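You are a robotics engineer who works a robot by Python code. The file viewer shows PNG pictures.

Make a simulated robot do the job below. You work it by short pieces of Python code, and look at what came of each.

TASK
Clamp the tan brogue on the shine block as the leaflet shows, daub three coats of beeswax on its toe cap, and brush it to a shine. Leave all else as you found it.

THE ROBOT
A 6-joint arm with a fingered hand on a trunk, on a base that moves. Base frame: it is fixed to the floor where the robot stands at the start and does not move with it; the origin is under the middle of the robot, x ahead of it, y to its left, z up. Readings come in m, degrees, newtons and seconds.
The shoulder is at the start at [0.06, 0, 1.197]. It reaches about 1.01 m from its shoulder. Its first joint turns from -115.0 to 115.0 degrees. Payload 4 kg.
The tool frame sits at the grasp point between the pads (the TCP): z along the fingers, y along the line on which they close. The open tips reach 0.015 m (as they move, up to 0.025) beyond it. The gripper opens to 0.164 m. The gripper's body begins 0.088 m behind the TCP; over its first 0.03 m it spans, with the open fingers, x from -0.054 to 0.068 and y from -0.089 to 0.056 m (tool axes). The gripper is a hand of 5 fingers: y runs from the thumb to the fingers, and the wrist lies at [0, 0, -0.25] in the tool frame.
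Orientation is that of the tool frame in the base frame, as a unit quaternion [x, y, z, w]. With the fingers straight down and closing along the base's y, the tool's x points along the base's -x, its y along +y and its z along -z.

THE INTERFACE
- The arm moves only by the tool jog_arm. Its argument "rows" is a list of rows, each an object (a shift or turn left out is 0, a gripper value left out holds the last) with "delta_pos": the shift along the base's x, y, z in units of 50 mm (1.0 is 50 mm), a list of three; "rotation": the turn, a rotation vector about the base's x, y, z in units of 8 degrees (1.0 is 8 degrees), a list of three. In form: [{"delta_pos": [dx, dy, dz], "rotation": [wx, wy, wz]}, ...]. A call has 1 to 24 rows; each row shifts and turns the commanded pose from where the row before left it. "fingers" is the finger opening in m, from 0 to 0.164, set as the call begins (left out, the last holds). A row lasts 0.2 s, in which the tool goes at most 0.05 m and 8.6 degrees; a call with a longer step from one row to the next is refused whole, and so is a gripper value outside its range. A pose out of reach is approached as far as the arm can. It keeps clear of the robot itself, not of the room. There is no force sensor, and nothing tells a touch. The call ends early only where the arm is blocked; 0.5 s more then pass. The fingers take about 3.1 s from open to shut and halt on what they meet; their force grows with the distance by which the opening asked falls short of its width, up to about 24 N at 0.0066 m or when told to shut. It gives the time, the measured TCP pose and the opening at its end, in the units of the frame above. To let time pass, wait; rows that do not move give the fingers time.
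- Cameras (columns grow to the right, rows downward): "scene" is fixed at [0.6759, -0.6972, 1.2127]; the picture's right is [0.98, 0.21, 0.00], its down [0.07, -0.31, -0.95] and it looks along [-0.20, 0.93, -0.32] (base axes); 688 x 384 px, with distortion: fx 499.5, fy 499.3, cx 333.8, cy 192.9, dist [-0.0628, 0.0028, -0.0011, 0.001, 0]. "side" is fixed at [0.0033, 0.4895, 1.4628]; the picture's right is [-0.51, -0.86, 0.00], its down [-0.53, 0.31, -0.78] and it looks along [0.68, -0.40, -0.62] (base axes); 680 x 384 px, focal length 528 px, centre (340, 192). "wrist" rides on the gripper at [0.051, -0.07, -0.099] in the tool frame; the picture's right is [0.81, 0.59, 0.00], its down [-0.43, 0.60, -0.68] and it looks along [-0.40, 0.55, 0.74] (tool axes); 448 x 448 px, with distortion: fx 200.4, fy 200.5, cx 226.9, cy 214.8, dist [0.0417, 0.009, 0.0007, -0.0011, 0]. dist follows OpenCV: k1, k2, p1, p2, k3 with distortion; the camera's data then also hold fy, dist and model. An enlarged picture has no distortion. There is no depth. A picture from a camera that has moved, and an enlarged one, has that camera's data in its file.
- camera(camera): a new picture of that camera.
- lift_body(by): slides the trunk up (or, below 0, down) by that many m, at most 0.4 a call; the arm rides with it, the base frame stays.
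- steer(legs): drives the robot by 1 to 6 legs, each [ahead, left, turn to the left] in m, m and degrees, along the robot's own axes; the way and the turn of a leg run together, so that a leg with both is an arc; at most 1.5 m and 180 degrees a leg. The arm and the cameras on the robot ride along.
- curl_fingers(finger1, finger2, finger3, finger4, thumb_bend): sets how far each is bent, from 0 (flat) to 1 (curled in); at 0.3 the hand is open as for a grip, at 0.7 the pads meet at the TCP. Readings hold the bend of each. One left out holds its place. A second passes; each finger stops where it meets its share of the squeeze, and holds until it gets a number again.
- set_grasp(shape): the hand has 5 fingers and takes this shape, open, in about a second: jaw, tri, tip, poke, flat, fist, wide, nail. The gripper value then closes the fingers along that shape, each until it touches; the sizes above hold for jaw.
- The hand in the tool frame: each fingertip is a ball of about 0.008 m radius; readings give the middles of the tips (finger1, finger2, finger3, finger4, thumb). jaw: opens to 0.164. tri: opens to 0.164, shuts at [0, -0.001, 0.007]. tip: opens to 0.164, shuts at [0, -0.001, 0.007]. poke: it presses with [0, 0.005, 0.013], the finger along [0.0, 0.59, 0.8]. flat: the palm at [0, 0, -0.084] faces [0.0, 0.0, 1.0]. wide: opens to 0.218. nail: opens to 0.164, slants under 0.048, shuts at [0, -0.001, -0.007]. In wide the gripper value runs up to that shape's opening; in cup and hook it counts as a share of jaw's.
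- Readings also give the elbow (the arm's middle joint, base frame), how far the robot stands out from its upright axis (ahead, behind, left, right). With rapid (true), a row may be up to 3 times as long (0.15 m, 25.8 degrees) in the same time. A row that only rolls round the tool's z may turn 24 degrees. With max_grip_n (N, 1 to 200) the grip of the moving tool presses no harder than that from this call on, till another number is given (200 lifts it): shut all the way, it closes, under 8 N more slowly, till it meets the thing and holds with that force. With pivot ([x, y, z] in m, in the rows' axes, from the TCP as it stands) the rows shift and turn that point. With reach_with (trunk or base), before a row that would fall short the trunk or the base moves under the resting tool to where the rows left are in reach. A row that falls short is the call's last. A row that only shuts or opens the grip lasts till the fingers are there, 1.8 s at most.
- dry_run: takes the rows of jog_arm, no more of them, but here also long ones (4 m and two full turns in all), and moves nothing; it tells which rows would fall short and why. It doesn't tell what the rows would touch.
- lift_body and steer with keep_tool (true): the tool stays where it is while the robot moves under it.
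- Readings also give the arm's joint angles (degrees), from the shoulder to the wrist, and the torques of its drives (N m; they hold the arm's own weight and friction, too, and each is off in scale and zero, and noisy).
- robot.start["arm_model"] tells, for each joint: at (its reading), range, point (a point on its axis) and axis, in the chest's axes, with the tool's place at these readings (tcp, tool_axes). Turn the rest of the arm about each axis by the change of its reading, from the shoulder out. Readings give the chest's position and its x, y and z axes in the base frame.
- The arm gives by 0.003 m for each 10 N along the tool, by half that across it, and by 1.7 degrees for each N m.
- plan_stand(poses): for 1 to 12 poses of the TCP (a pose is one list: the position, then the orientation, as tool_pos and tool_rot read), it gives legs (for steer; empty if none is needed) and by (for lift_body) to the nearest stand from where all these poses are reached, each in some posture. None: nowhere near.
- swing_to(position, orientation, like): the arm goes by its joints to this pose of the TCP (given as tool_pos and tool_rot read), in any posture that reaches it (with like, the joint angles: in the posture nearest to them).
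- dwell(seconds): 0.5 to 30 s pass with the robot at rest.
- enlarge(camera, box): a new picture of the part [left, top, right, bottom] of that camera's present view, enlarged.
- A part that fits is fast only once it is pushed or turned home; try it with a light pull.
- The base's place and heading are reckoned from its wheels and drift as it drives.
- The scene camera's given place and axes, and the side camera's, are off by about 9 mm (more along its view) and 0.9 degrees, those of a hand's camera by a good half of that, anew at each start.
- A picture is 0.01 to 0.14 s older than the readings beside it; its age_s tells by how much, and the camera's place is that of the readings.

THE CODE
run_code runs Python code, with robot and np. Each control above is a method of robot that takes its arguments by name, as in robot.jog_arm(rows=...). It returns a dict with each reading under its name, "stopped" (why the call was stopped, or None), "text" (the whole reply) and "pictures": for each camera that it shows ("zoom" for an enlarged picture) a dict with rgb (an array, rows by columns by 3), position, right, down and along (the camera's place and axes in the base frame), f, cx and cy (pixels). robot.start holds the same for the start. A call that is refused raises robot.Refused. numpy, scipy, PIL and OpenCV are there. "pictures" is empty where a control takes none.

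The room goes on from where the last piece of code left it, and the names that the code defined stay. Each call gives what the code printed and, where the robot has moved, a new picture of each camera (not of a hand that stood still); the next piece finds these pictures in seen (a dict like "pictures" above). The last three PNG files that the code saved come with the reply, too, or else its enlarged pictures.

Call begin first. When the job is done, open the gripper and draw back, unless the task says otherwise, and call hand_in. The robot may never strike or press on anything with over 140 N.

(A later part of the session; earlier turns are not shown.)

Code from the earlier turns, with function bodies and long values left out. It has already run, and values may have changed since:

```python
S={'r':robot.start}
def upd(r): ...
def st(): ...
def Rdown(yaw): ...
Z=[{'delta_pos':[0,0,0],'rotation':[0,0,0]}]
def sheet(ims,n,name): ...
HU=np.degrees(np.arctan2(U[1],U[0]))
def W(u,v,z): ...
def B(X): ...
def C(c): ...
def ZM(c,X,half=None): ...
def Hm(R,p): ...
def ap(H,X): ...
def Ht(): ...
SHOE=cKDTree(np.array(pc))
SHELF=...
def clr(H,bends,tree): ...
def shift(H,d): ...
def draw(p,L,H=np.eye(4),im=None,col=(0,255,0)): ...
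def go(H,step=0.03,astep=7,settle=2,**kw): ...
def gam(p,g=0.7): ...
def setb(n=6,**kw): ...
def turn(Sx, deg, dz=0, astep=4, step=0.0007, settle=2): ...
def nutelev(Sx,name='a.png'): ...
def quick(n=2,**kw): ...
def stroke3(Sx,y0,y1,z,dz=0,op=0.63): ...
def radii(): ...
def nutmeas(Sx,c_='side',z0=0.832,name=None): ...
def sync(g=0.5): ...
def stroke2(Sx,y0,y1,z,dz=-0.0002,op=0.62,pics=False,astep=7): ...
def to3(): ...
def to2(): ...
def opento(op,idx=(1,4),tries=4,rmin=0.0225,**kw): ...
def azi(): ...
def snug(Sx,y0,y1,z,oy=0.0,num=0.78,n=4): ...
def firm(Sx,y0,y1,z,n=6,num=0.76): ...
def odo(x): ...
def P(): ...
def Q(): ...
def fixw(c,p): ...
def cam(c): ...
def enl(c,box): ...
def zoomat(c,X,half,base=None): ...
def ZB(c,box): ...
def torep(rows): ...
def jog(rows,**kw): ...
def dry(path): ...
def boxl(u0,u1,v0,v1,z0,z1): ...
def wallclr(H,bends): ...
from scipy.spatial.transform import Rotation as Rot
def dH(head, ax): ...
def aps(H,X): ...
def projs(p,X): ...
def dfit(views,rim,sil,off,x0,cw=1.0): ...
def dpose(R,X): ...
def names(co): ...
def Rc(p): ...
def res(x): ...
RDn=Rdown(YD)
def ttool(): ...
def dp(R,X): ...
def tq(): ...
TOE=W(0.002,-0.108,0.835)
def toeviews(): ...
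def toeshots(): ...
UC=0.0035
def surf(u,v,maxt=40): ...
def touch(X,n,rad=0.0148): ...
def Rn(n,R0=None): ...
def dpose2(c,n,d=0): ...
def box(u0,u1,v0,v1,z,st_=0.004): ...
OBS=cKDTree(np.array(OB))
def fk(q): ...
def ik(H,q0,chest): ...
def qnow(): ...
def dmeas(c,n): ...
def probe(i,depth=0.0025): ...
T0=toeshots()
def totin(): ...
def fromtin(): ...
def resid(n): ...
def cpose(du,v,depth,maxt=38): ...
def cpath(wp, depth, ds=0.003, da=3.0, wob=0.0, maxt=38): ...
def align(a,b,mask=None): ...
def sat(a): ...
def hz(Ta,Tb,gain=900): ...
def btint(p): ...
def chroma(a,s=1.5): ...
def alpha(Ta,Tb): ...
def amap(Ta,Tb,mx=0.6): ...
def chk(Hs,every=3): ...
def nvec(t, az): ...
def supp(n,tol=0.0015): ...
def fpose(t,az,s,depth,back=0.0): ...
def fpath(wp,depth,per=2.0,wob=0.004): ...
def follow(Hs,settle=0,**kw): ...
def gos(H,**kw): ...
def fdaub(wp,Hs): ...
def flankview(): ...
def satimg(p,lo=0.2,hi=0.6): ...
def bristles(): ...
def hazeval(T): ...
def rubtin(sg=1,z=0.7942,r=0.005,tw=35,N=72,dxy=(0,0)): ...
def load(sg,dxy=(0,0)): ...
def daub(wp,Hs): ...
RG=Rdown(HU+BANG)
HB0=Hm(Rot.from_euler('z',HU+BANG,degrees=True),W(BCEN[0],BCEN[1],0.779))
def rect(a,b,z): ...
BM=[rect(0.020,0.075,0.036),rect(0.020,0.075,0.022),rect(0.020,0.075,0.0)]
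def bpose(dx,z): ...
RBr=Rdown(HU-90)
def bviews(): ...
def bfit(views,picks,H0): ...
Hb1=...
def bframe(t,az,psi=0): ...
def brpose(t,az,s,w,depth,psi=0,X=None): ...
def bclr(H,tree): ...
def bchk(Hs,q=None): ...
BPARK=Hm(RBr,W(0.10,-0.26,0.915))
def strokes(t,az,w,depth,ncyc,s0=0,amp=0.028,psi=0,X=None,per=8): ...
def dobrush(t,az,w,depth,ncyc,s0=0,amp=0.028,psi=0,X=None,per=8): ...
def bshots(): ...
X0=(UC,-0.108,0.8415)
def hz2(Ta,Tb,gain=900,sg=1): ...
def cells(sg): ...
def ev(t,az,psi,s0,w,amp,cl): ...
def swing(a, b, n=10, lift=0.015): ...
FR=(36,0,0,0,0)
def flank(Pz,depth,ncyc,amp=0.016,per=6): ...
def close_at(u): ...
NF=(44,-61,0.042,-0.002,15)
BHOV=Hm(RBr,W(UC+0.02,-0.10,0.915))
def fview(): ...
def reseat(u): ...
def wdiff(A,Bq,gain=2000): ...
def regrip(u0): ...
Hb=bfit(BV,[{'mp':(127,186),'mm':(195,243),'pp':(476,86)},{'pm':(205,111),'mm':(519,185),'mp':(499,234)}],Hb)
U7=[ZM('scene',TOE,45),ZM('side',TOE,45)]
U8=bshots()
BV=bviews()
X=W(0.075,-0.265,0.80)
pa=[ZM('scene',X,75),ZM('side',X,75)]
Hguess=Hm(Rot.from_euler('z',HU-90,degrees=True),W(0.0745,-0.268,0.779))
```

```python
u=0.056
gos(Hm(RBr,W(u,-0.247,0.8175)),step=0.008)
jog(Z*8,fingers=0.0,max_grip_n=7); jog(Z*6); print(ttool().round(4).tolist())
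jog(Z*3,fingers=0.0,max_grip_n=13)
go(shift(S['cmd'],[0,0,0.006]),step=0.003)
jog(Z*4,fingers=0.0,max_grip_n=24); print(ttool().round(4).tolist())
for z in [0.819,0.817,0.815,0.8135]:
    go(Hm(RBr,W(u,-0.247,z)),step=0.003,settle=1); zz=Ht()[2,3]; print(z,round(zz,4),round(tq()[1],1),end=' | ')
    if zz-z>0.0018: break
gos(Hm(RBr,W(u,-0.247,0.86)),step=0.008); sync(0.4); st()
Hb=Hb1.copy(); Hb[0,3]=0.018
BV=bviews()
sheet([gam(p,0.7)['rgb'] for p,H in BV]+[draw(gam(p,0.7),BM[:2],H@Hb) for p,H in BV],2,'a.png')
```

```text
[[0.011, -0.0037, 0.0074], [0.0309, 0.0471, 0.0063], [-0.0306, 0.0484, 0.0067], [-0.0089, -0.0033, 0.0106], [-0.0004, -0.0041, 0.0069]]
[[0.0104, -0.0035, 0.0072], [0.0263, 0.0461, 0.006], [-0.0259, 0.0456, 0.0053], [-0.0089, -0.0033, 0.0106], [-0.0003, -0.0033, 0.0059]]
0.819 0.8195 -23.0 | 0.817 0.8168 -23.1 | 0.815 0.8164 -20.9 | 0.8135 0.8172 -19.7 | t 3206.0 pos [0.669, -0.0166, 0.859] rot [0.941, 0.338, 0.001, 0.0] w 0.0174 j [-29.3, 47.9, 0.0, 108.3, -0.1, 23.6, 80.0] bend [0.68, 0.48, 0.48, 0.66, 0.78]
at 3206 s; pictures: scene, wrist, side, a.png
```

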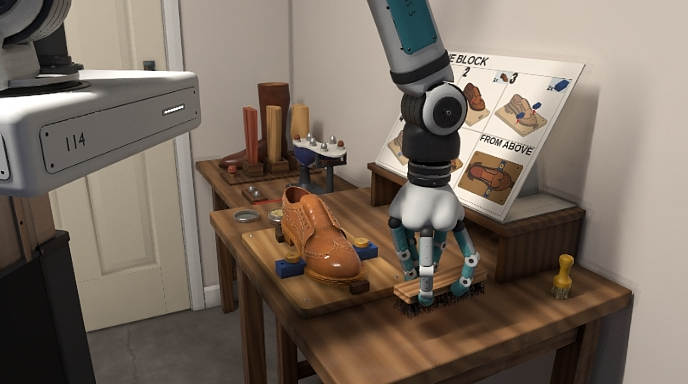

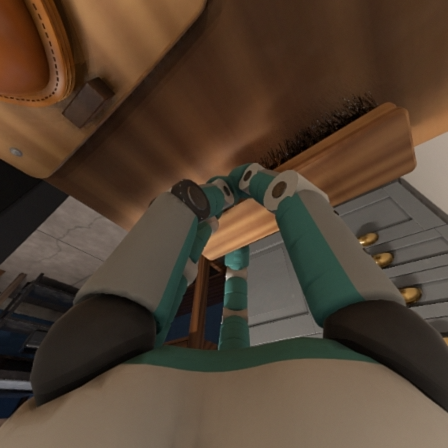

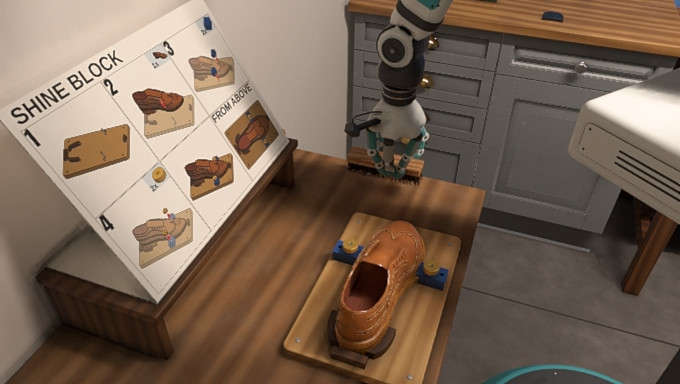

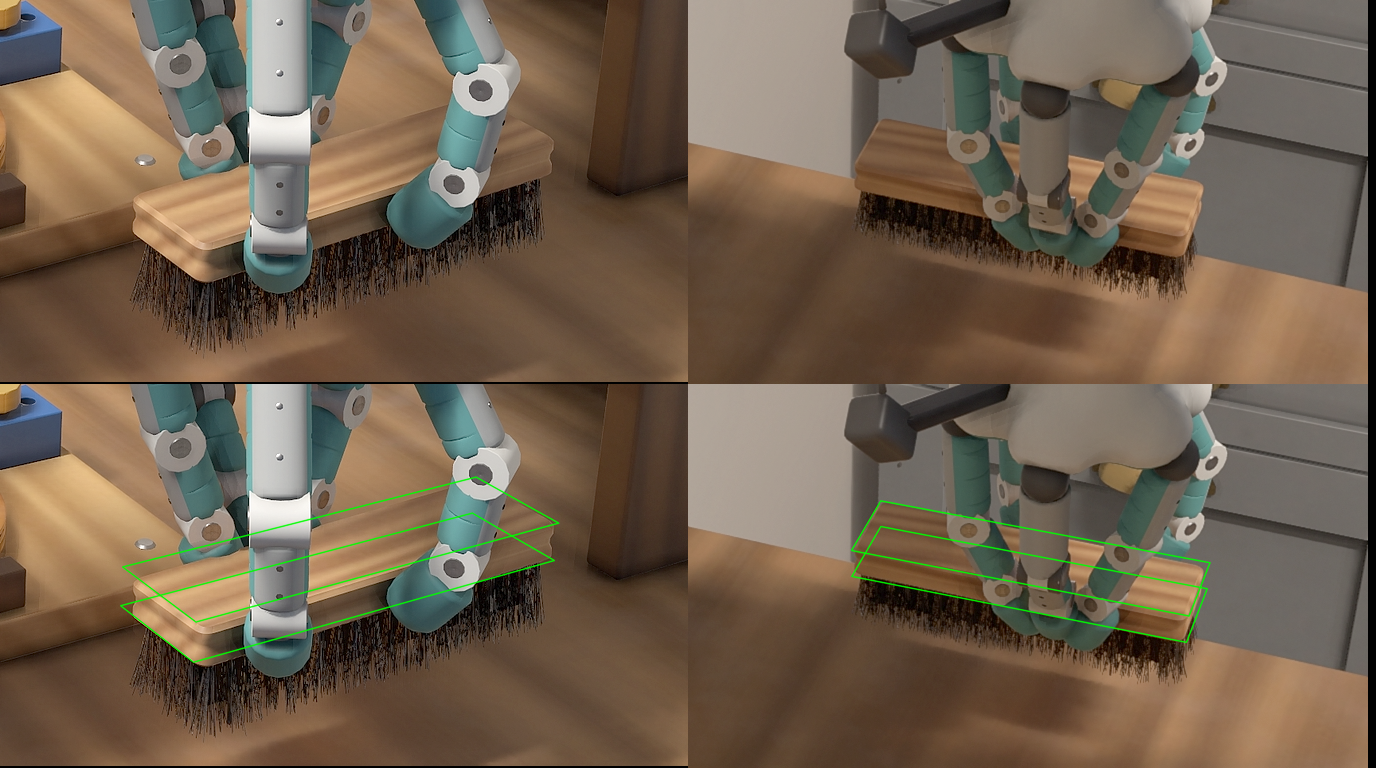

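```python
Hb=bfit(BV,[{'mp':(136,197),'mm':(205,251),'pm':(552,140)},{'pm':(196,119),'mm':(514,183),'mp':(496,235),'pp':(169,163)}],Hb); print(Hb.round(4)); Hbi=np.linalg.inv(Hb)
bd2=[0.68,0.48,0.48,0.66,0.75]
BHOV=Hm(RBr,W(UC-0.015,-0.10,0.915))
gos(Hm(RBr,W(0.056,-0.241,0.915))); gos(BPARK); U9=[ZM('scene',TOE,45),ZM('side',TOE,45)]
gos(BHOV); sync(0.4)
dobrush(12,0,0,0.0028,12,s0=0.016,amp=0.026,X=X0)
dobrush(40,0,0.0,0.0028,12,s0=0.016,amp=0.026)
U10=bshots(); print([h[1] for h in hazeval(U9)],[h[1] for h in hazeval(U10)])
sheet([U9[0]['rgb'],U10[0]['rgb']]+hz2(U9,U10,2500,-1),2,'a.png')
```

```text
[-2.8  0.2 -0.1  0.6  2.5 -0.4 -2.1 -0.6  1.3  0.8  1.  -1.7 -1.4  1.4] [ 0.8  1.6 -1.6] [1.7 1.1 0.9]
[[ 0.0288  0.9995 -0.0105  0.0195]
 [ 0.9996 -0.0288 -0.      0.0208]
 [-0.0003 -0.0105 -0.9999  0.0365]
 [ 0.      0.      0.      1.    ]]
OFF [ 0.2 -1.3  4.2] [-0.2  0.  -0.2]
(12, 0) [3.3, 3.3, 2.5, 2.4] [0.0072 0.0059 0.0063 0.0106 0.0065] 0.0169
(40, 0) [1.8, 1.6, 3.0, 3.1] [0.0072 0.0059 0.0065 0.0106 0.0065] 0.0166
[np.float64(0.35), np.float64(0.273), np.float64(0.286), np.float64(0.306)] [np.float64(0.348), np.float64(0.279), np.float64(0.286), np.float64(0.304)]
at 3267 s; pictures: scene, wrist, side, a.png
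```

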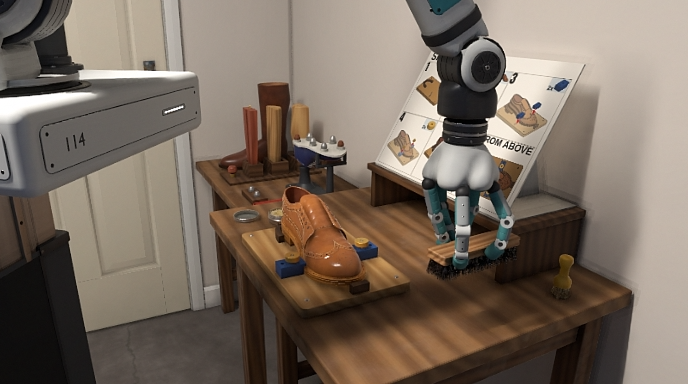

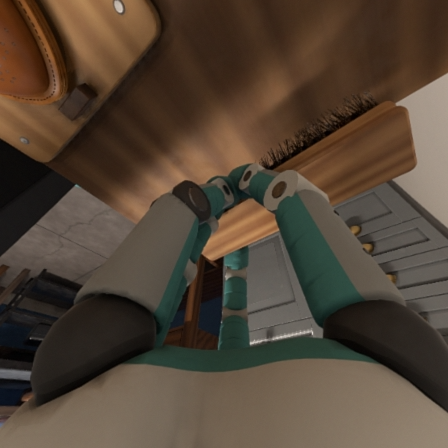

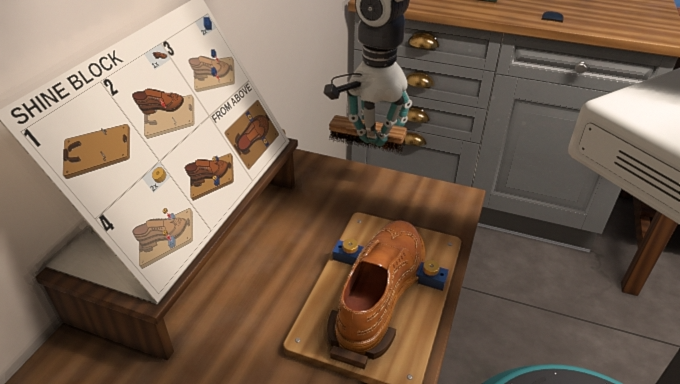

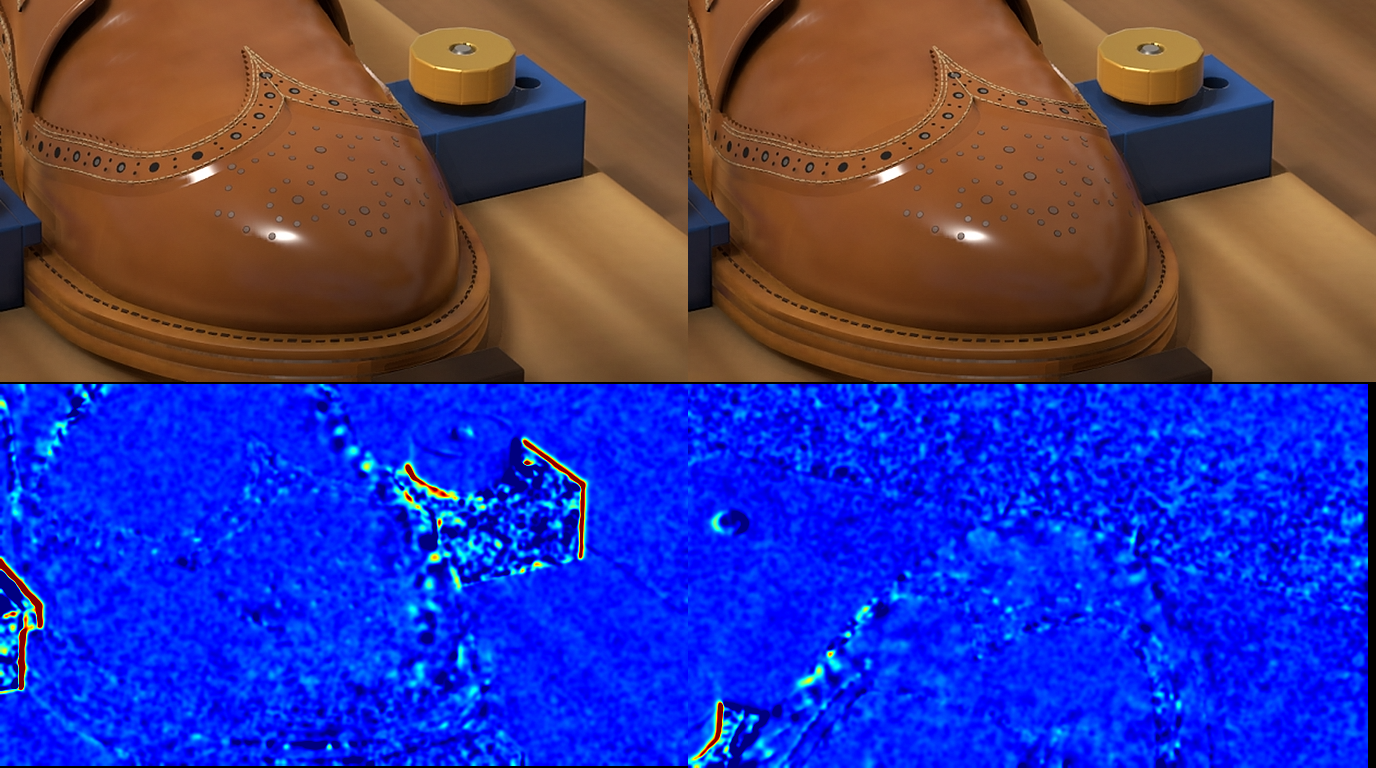

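```python
upd(robot.lift_body(by=0.05)); S['cmd'][2,3]+=0.05; sync(0.6); ch=np.array([0.189,-0.258,1.1967+0.11])
q=bchk(swing(FR,NF,12),np.array([-20,52,110,58,46,20.])); q=bchk(strokes(NF[0],NF[1],NF[3],0.002,1,s0=NF[2],amp=0.016,psi=NF[4]),q)
gos(BPARK); U11=[ZM('scene',TOE,45),ZM('side',TOE,45)]
gos(BHOV); sync(0.4)
pics=flank(NF,0.0026,20,amp=0.016)
U12=bshots(); print([h[1] for h in hazeval(U11)],[h[1] for h in hazeval(U12)])
sheet([U11[0]['rgb'],U12[0]['rgb'],hz2(U11,U12,2500,-1)[0],U12[1]['rgb']],2,'a.png')
```

```text
q [-27.  54. 114.  59.  39. -25.] [-19.  56. 139. 146.  56.  19.] brush-obs 21 hand 33 shelf 205 0.328
q [-31.  57. 135. 144.  54. -25.] [-27.  59. 137. 150.  58. -23.] brush-obs 10 hand 16 shelf 224 0.436
OFF [-2.6 -0.5  3.9] [-0.4  0.4  0.1]
(44, -61) [2.3, 2.4, 2.6, 1.9, 1.9] [0.0067 0.0059 0.0059 0.0106 0.0065] 0.0166
[np.float64(0.356), np.float64(0.272), np.float64(0.292), np.float64(0.308)] [np.float64(0.353), np.float64(0.252), np.float64(0.286), np.float64(0.308)]
at 3316 s; pictures: scene, wrist, side, a.png
```

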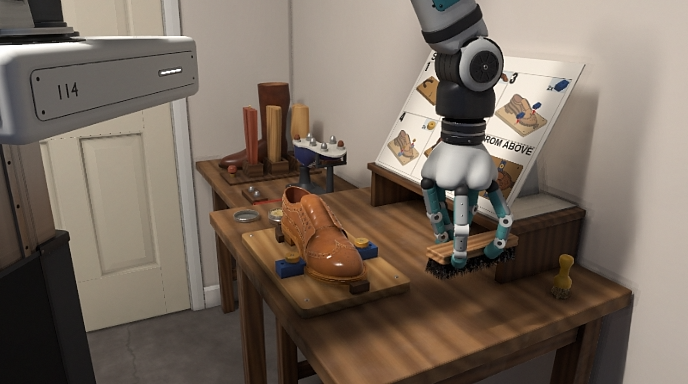

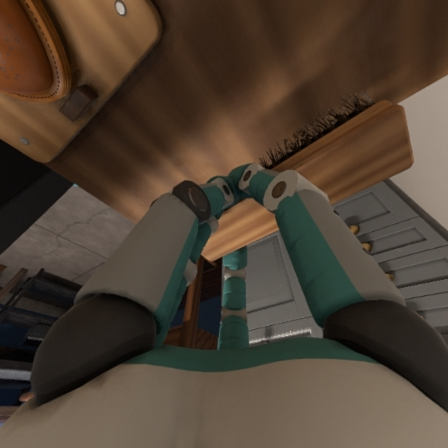

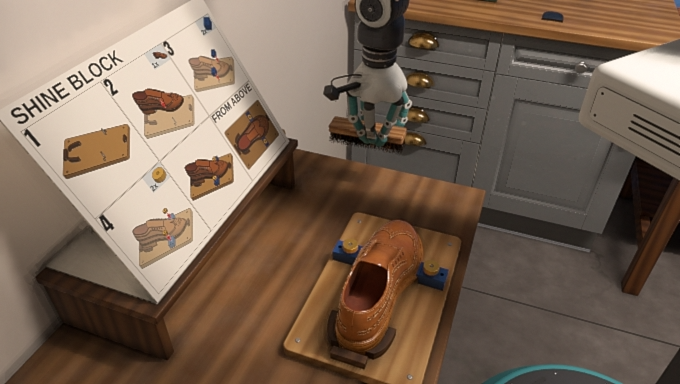

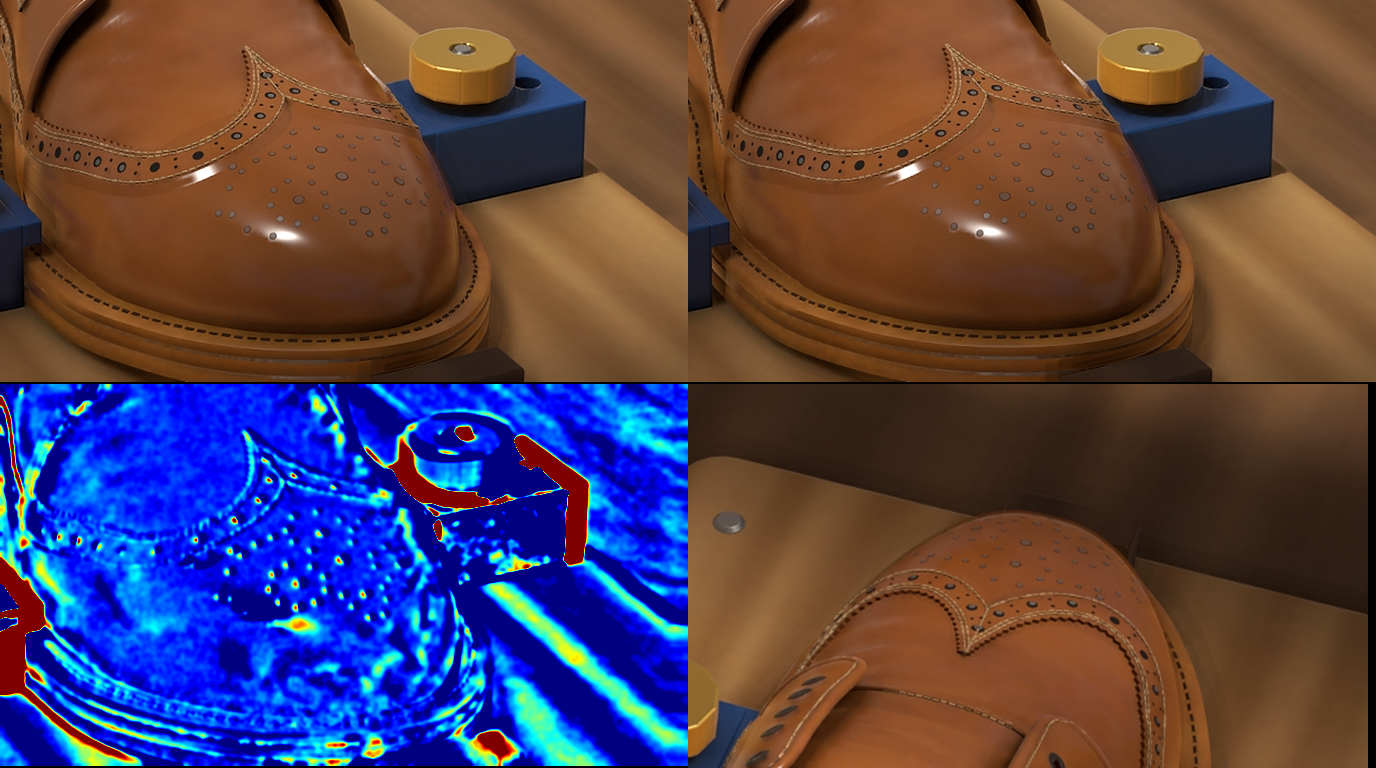

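```python
upd(robot.lift_body(by=-0.05)); S['cmd'][2,3]-=0.05; sync(0.6); ch=np.array([0.189,-0.258,1.1967+0.06])
v0,BV=None,None
gos(Hm(RBr,W(0.056,-0.247,0.86)),step=0.015); sync(0.3); BV=bviews()
sheet([draw(gam(p,0.7),BM[:2],H@Hb) for p,H in BV],2,'b.png')
def rpose(dx,dz): return shift(HB0@Hm(Rot.identity(),[dx,0,0])@Hbi,[0,0,dz])
for dx,dz,b in [(0.003,0,bd2),(0.003,0,[0.62,0.45,0.45,0.62,0.62]),(0.003,0.03,[0.62,0.45,0.45,0.62,0.62]),(0.003,0.06,[0.62,0.45,0.45,0.62,0.62])]:
    H=rpose(dx,dz); print(B(H[:3,3]).round(3),clr(H,b,SHELF),clr(H,b,OBS),clr(H,b,SHOE).min())
gos(Hm(RBr,W(0.07,-0.24,0.93))); gos(Hm(RG,W(0.10,-0.22,0.93)),astep=6)
gos(rpose(-0.015,0.115),step=0.025); sync(0.4); gos(rpose(-0.005,0.05),step=0.015); gos(rpose(0.003,0.012),step=0.008); st()
X=W(0.172,0,0.82)
ps=[ZM('scene',X,60),ZM('side',X,85)]
sheet([draw(gam(p,0.7),BM[:1],shift(HB0,[0,0,0.012])) for p in ps],2,'a.png')
```

```text
[ 0.157 -0.029  0.816] [ 91.  26.  21.  85.  92.  35. 114. 102.] [ 42.  87.  91.  41.  27.  77.  88. 164.] 33.0
[ 0.157 -0.029  0.816] [ 92.  25.  20.  86. 116.  35. 114. 102.] [ 37.  91.  96.  39.   8.  77.  88. 164.] 33.0
[ 0.157 -0.029  0.846] [ 89.  21.  15.  86. 104.  55. 125. 117.] [ 49.  99. 100.  47.  28. 105. 115. 193.] 54.0
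[ 0.157 -0.029  0.876] [ 83.  22.  16.  80.  98.  77. 141. 132.] [ 65. 112. 110.  64.  52. 133. 144. 221.] 70.0
OFF [4.1 0.9 0. ] [ 0.1 -0.1 -0. ]
t 3329.0 pos [0.6072, 0.2164, 0.8273] rot [0.397, 0.918, -0.001, 0.003] w 0.0165 j [-52.2, 62.3, 0.0, 82.6, -0.7, 35.0, 9.8] bend [0.68, 0.48, 0.48, 0.66, 0.8]
at 3329 s; pictures: scene, wrist, side, b.png, a.png
```

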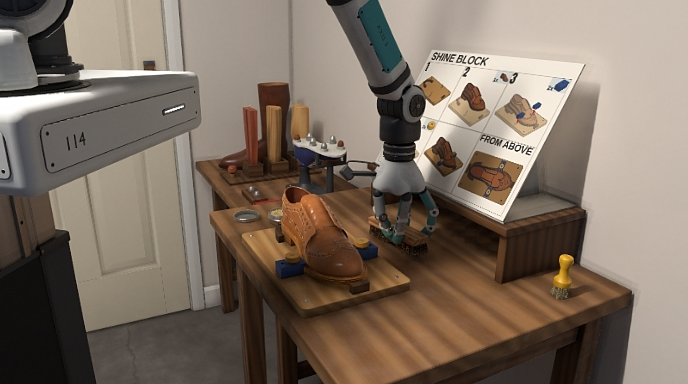

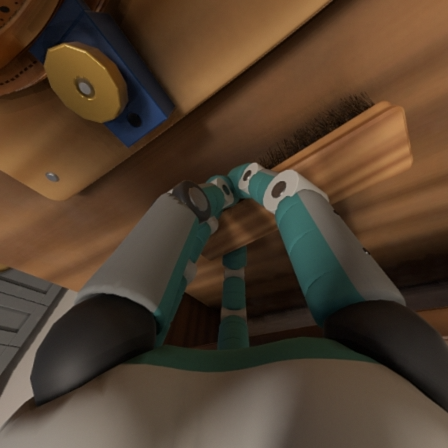

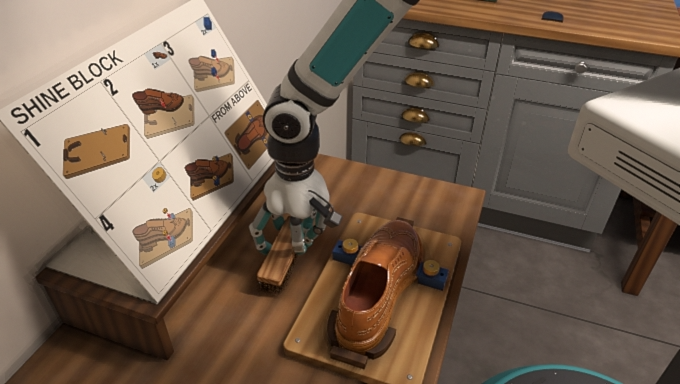

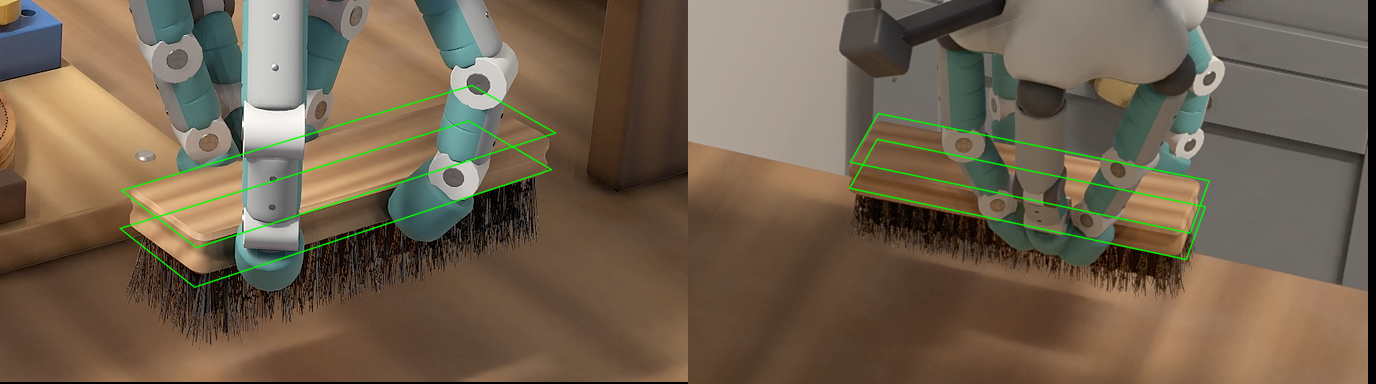

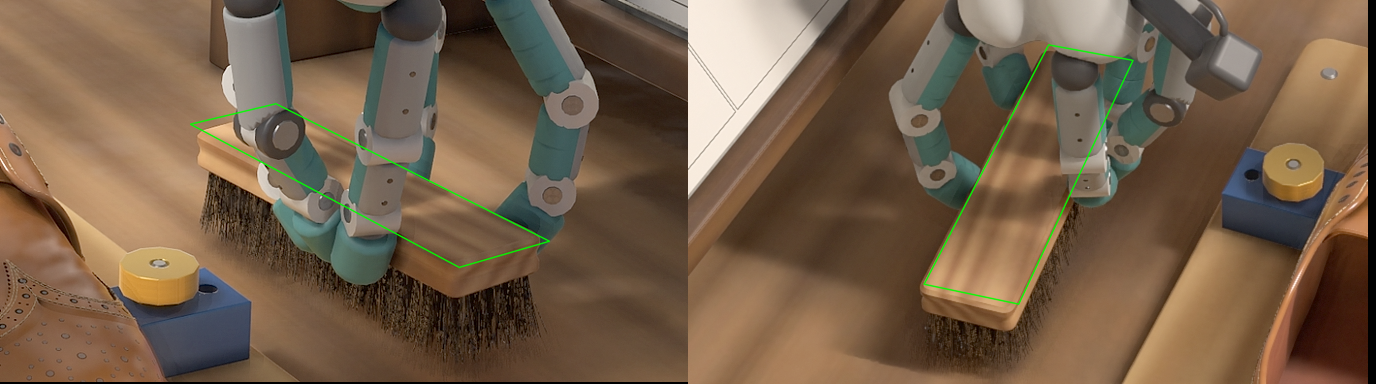

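```python
for dz in [0.006,0.003,0.001,-0.001,-0.0025]:
    go(rpose(0.003,dz),step=0.003,settle=1); e=Ht()[2,3]-S['cmd'][2,3]; print(dz,round(e*1000,1),round(tq()[1],1),end=' | ')
    if e>0.0018 and dz<0.002: break
jog(Z*2,fingers=0.0,max_grip_n=4)
jog(Z*6,fingers=0.028); st(); print(ttool().round(4).tolist())
print(clr(Ht(),list(S['r']['bend'].values()) if isinstance(S['r']['bend'],dict) else S['r']['bend'],OBS))
X=W(0.172,0,0.82)
ps=[ZM('scene',X,60),ZM('side',X,85)]
sheet([draw(gam(p,0.7),BM[:1],HB0) for p in ps],2,'a.png')
```

```text
0.006 -0.6 -27.5 | 0.003 2.1 -27.3 | 0.001 1.1 -25.7 | -0.001 2.4 -24.6 | t 3335.7 pos [0.6078, 0.2149, 0.8152] rot [0.398, 0.917, -0.001, 0.003] w 0.0442 j [-52.3, 63.9, 0.0, 81.7, -0.7, 34.3, 9.8] bend [0.63, 0.46, 0.45, 0.63, 0.64]
[[0.0205, -0.0083, 0.0071], [0.0334, 0.046, 0.0071], [-0.0344, 0.0483, 0.0067], [-0.0205, -0.0071, 0.0068], [-0.0002, -0.0193, 0.0057]]
[ 38.  90.  96.  40.  12.  76.  87. 164.]
at 3337 s; pictures: scene, wrist, side, a.png
```

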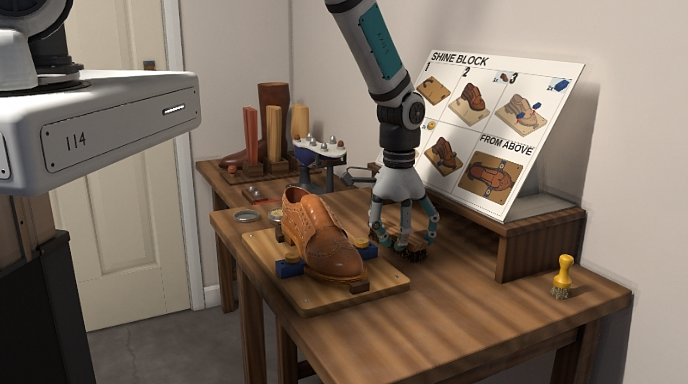

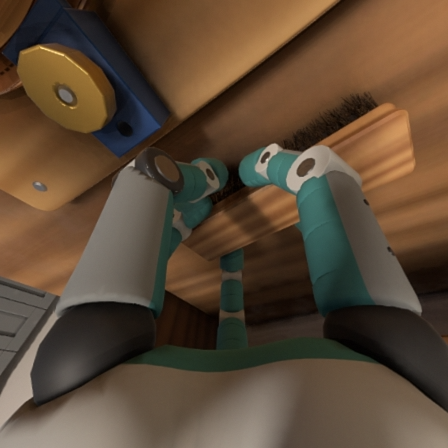

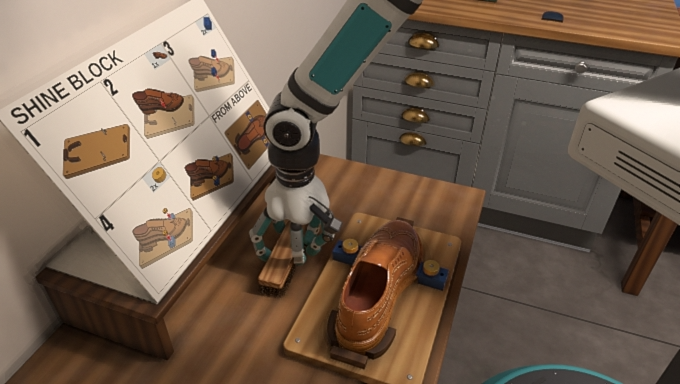

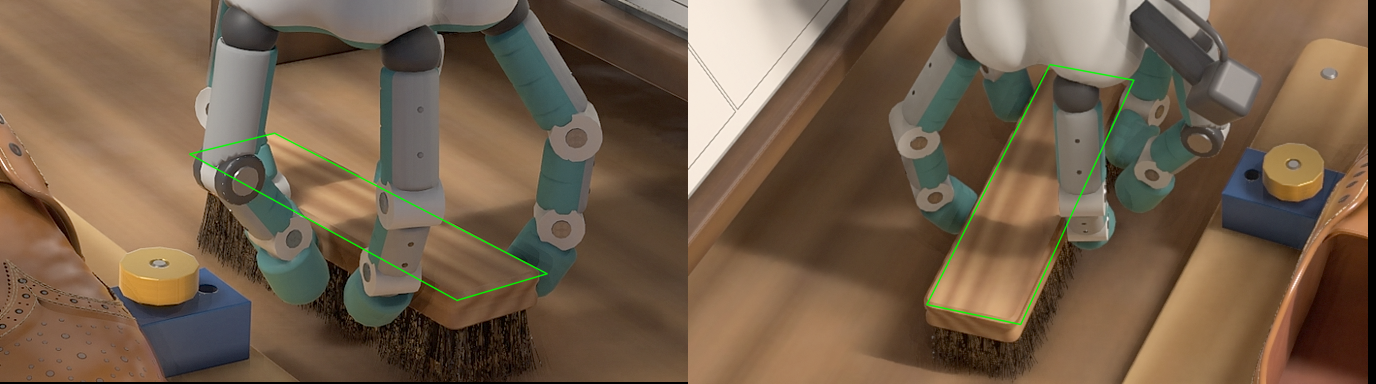

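```python
jog(Z*4,fingers=0.036); st(); print(ttool().round(4).tolist())
go(shift(S['cmd'],[0,0,0.012]),step=0.003); go(shift(S['cmd'],[0,0,0.016]),step=0.004)
X=W(0.172,0,0.82)
ps=[ZM('scene',X,60),ZM('side',X,85)]
sheet([draw(gam(p,0.7),BM[:1],HB0) for p in ps],2,'a.png'); st()
```

```text
t 3344.4 pos [0.6078, 0.2148, 0.815] rot [0.398, 0.917, -0.001, 0.003] w 0.0425 j [-52.3, 63.9, 0.0, 81.7, -0.7, 34.3, 9.8] bend [0.65, 0.48, 0.47, 0.66, 0.65]
[[0.0172, -0.008, 0.0048], [0.0313, 0.0438, 0.0061], [-0.032, 0.0452, 0.0059], [-0.016, -0.0081, 0.0048], [-0.0005, -0.0155, 0.0036]]
t 3347.7 pos [0.6077, 0.2152, 0.8433] rot [0.398, 0.917, -0.001, 0.003] w 0.0425 j [-52.2, 60.2, 0.0, 83.8, -0.7, 35.9, 9.8] bend [0.65, 0.48, 0.47, 0.66, 0.65]
at 3349 s; pictures: scene, wrist, side, a.png
```

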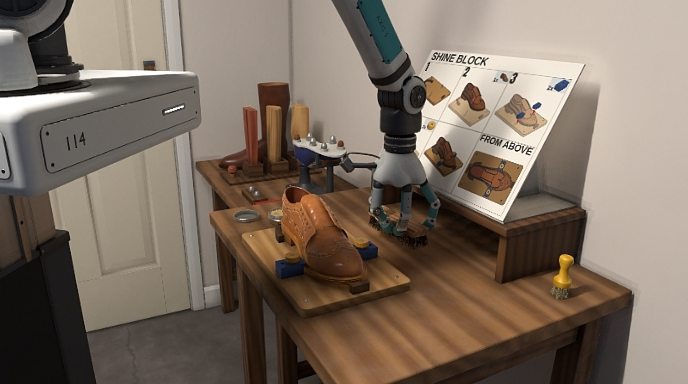

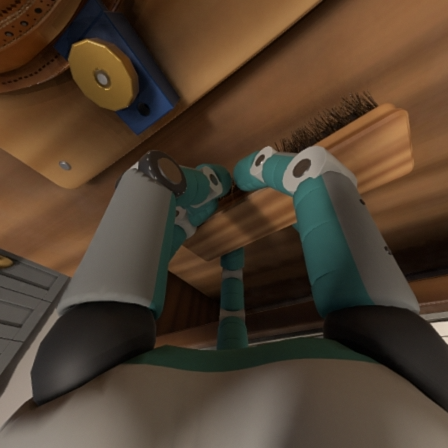

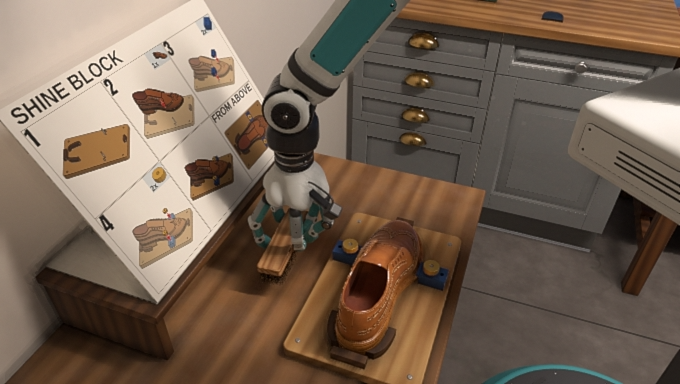

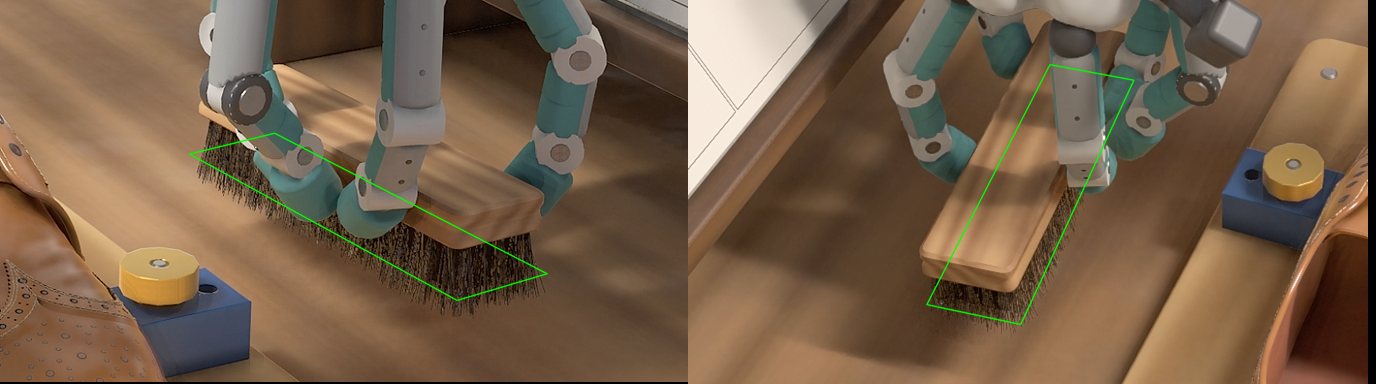

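```python
go(shift(S['cmd'],[0,0,-0.02]),step=0.004,settle=0); go(shift(S['cmd'],[0,0,-0.0075]),step=0.002); st()
jog(Z*5,fingers=0.058); st(); T=ttool(); print(T.round(4).tolist())
b_=S['r']['bend']; b_=list(b_.values()) if isinstance(b_,dict) else b_
print(clr(Ht(),b_,OBS),clr(Ht(),b_,SHELF),clr(shift(Ht(),[0,0,0.03]),b_,SHELF))
ps=[ZM('scene',X,60),ZM('side',X,85)]
sheet([draw(gam(p,0.7),BM[:1],HB0) for p in ps],2,'a.png')
```

```text
t 3353.4 pos [0.6067, 0.2142, 0.8159] rot [0.397, 0.918, -0.003, 0.004] w 0.0425 j [-52.2, 63.8, 0.0, 81.7, -0.7, 34.6, 9.8] bend [0.65, 0.48, 0.47, 0.66, 0.65]
t 3355.4 pos [0.6066, 0.2141, 0.8162] rot [0.397, 0.918, -0.003, 0.003] w 0.0597 j [-52.2, 63.7, 0.0, 81.7, -0.6, 34.6, 9.7] bend [0.54, 0.54, 0.54, 0.53, 0.56]
[[0.0387, -0.0177, 0.0074], [0.0219, 0.0323, 0.0073], [-0.022, 0.0336, 0.007], [-0.0379, -0.0182, 0.007], [-0.0003, -0.0364, 0.0073]]
[ 31.  77.  80.  36.  -4.  77.  88. 165.] [ 93.  28.  23.  87. 121.  36. 115. 103.] [ 96.  24.  19.  90. 117.  56. 126. 117.]
at 3355 s; pictures: scene, wrist, side, a.png
```

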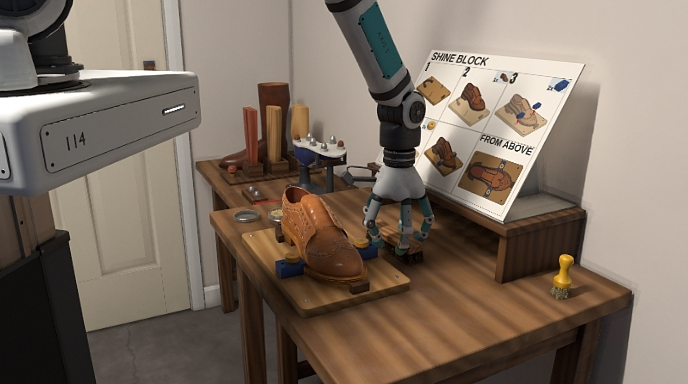

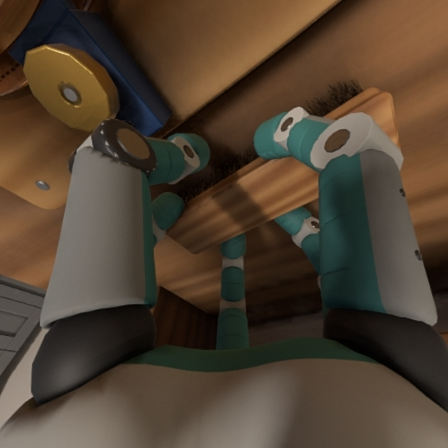

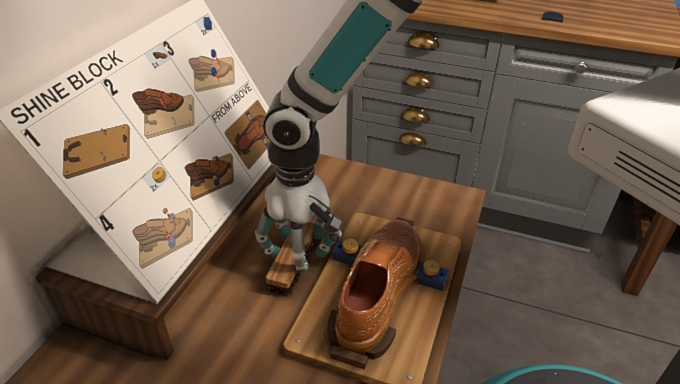

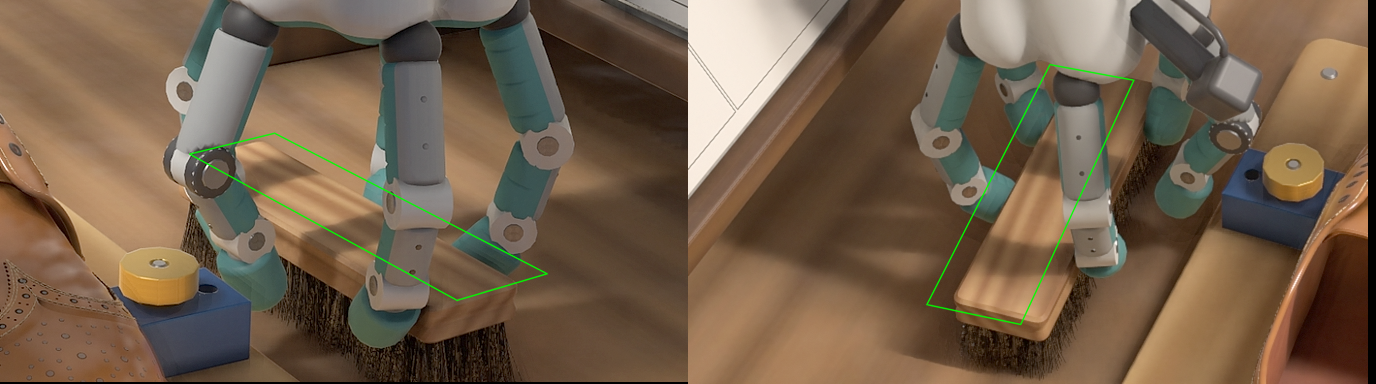

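```python
dU=ap(HB0,np.array([1.,0,0]))-HB0[:3,3]
go(shift(S['cmd'],dU*0.010),step=0.002); st()
jog(Z,max_grip_n=200) if False else None
setb(finger2=0.495,finger3=0.495); st()
setb(finger1=0.38,finger4=0.38,thumb_bend=0.58); st(); print(ttool().round(4).tolist())
go(shift(S['cmd'],-dU*0.002),step=0.002)
b_=S['r']['bend']; b_=list(b_.values()) if isinstance(b_,dict) else b_
print(clr(Ht(),b_,OBS),clr(Ht(),b_,SHELF),clr(shift(Ht(),[0,0,0.03]),b_,SHELF))
ps=[ZM('scene',X,60),ZM('side',X,85),C('wrist')]
sheet([draw(gam(p,0.7),BM[:1],HB0) for p in ps],2,'a.png')
```

```text
t 3357.3 pos [0.6142, 0.2224, 0.8145] rot [0.397, 0.918, -0.003, 0.003] w 0.0597 j [-52.1, 64.9, 0.0, 79.0, -0.6, 36.2, 9.5] bend [0.54, 0.54, 0.54, 0.54, 0.56]
t 3359.4 pos [0.6143, 0.2225, 0.8146] rot [0.397, 0.918, -0.002, 0.003] w 0.0327 j [-52.1, 64.9, 0.0, 79.1, -0.7, 36.0, 9.6] bend [0.58, 0.47, 0.47, 0.58, 0.56]
t 3363.4 pos [0.6143, 0.2226, 0.8143] rot [0.397, 0.918, -0.003, 0.003] w 0.0519 j [-52.1, 64.9, 0.0, 79.0, -0.7, 36.0, 9.6] bend [0.43, 0.47, 0.47, 0.45, 0.57]
[[0.0626, -0.0124, 0.0081], [0.0239, 0.0499, 0.008], [-0.0237, 0.0494, 0.0081], [-0.0596, -0.0105, 0.0087], [0.0007, -0.0346, 0.0069]]
[ 30.  97. 101.  40.   7.  81.  91. 168.] [ 83.  17.  12.  77. 111.  28. 105.  94.] [ 89.  12.   7.  81. 105.  50. 117. 109.]
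at 3364 s; pictures: scene, wrist, side, a.png
```

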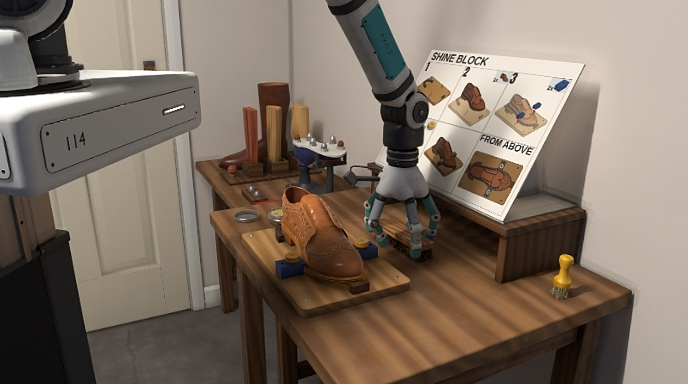

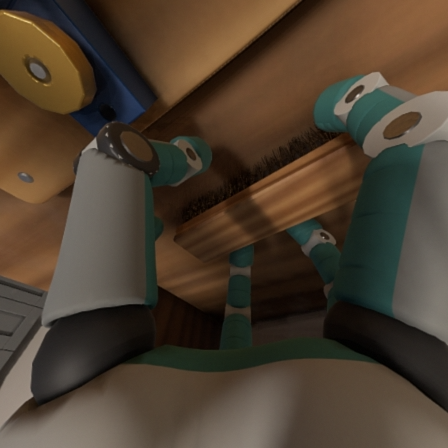

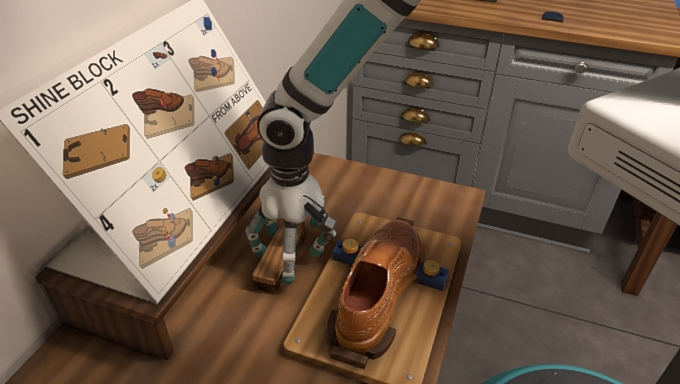

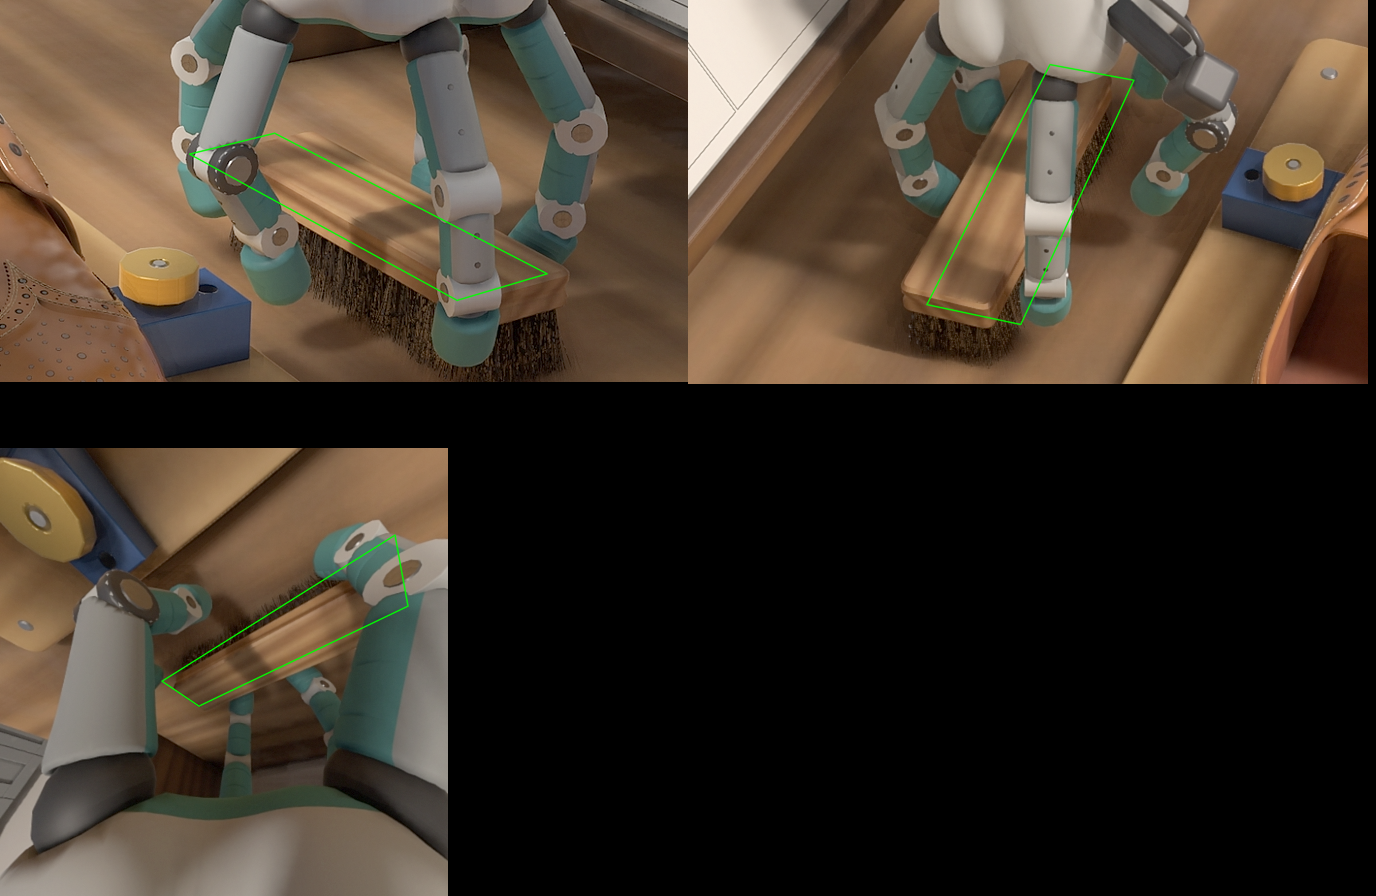

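```python
go(shift(S['cmd'],dU*0.001+[0,0,0.008]),step=0.003,settle=0); go(shift(S['cmd'],[0,0,0.014]),step=0.004)
ps=[ZM('scene',X,60),ZM('side',X,85)]
sheet([draw(gam(p,0.7),BM[:1],HB0) for p in ps],2,'a.png'); st()
```

```text
t 3366.9 pos [0.6133, 0.2215, 0.837] rot [0.397, 0.918, -0.003, 0.003] w 0.0554 j [-52.1, 62.0, 0.0, 81.0, -0.6, 37.0, 9.7] bend [0.38, 0.47, 0.47, 0.38, 0.57]
at 3367 s; pictures: scene, wrist, side, a.png
```

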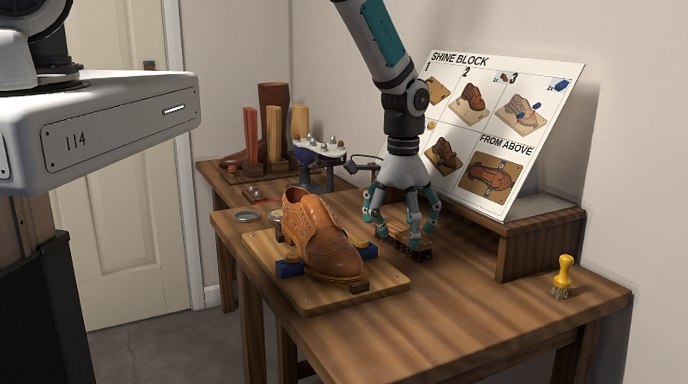

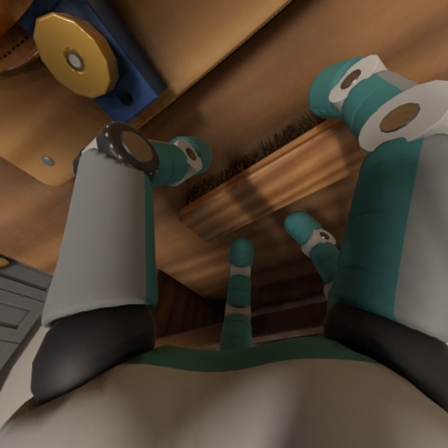

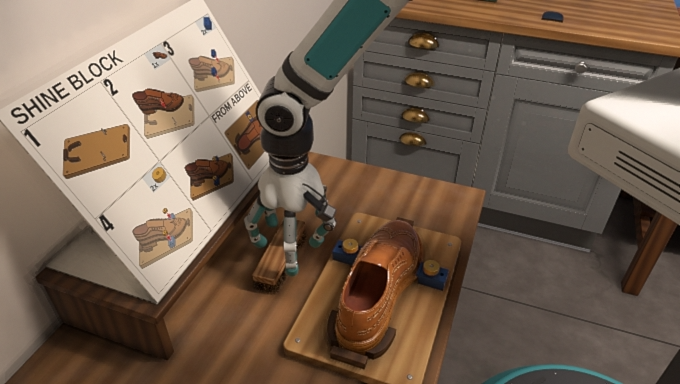

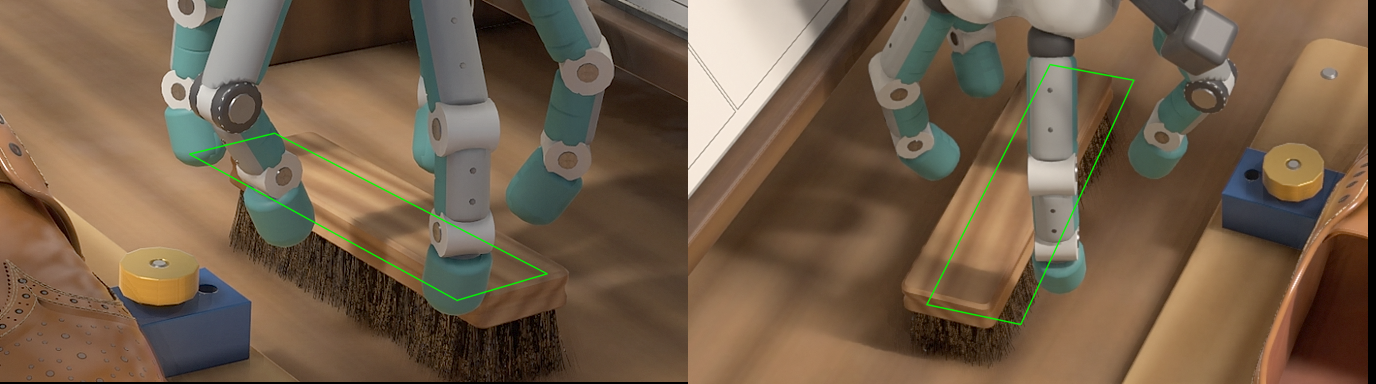

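```python
gos(shift(S['cmd'],-dU*0.012+[0,0,0.02]),step=0.008,settle=0); gos(shift(S['cmd'],-dU*0.03+[0,0,0.13]),step=0.025)
jog(Z,max_grip_n=200); upd(robot.set_grasp(shape='jaw'))
gos(Hm(Rdown(HU-30),W(0.03,-0.08,1.03))); 
gos(Hm(RDn,W(0.003,-0.085,0.99))); sync(0.4)
wtop=ZM('wrist',W(0.003,-0.04,0.83),105)
gos(Hm(RDn,W(0.0,-0.30,1.06))); st()
sc=C('scene'); sd=C('side')
s0_=robot.start['pictures']
sheet([s0_['scene']['rgb'],sc['rgb'],s0_['side']['rgb'],sd['rgb']],2,'a.png')
pz=[ZM('scene',W(0,-0.03,0.83),75),ZM('side',W(0,-0.02,0.83),105)]
sheet([gam(p,0.85)['rgb'] for p in pz]+[gam(wtop,0.8)['rgb']],2,'b.png')
```

```text
t 3376.4 pos [0.6585, -0.0948, 1.0607] rot [0.823, 0.568, 0.001, -0.001] w 0.1639 j [-21.1, 17.5, 0.0, 120.0, 0.2, 42.3, 41.9] bend [0.3, 0.3, 0.3, 0.3, 0.3]
at 3376 s; pictures: scene, wrist, side, a.png, b.png
```

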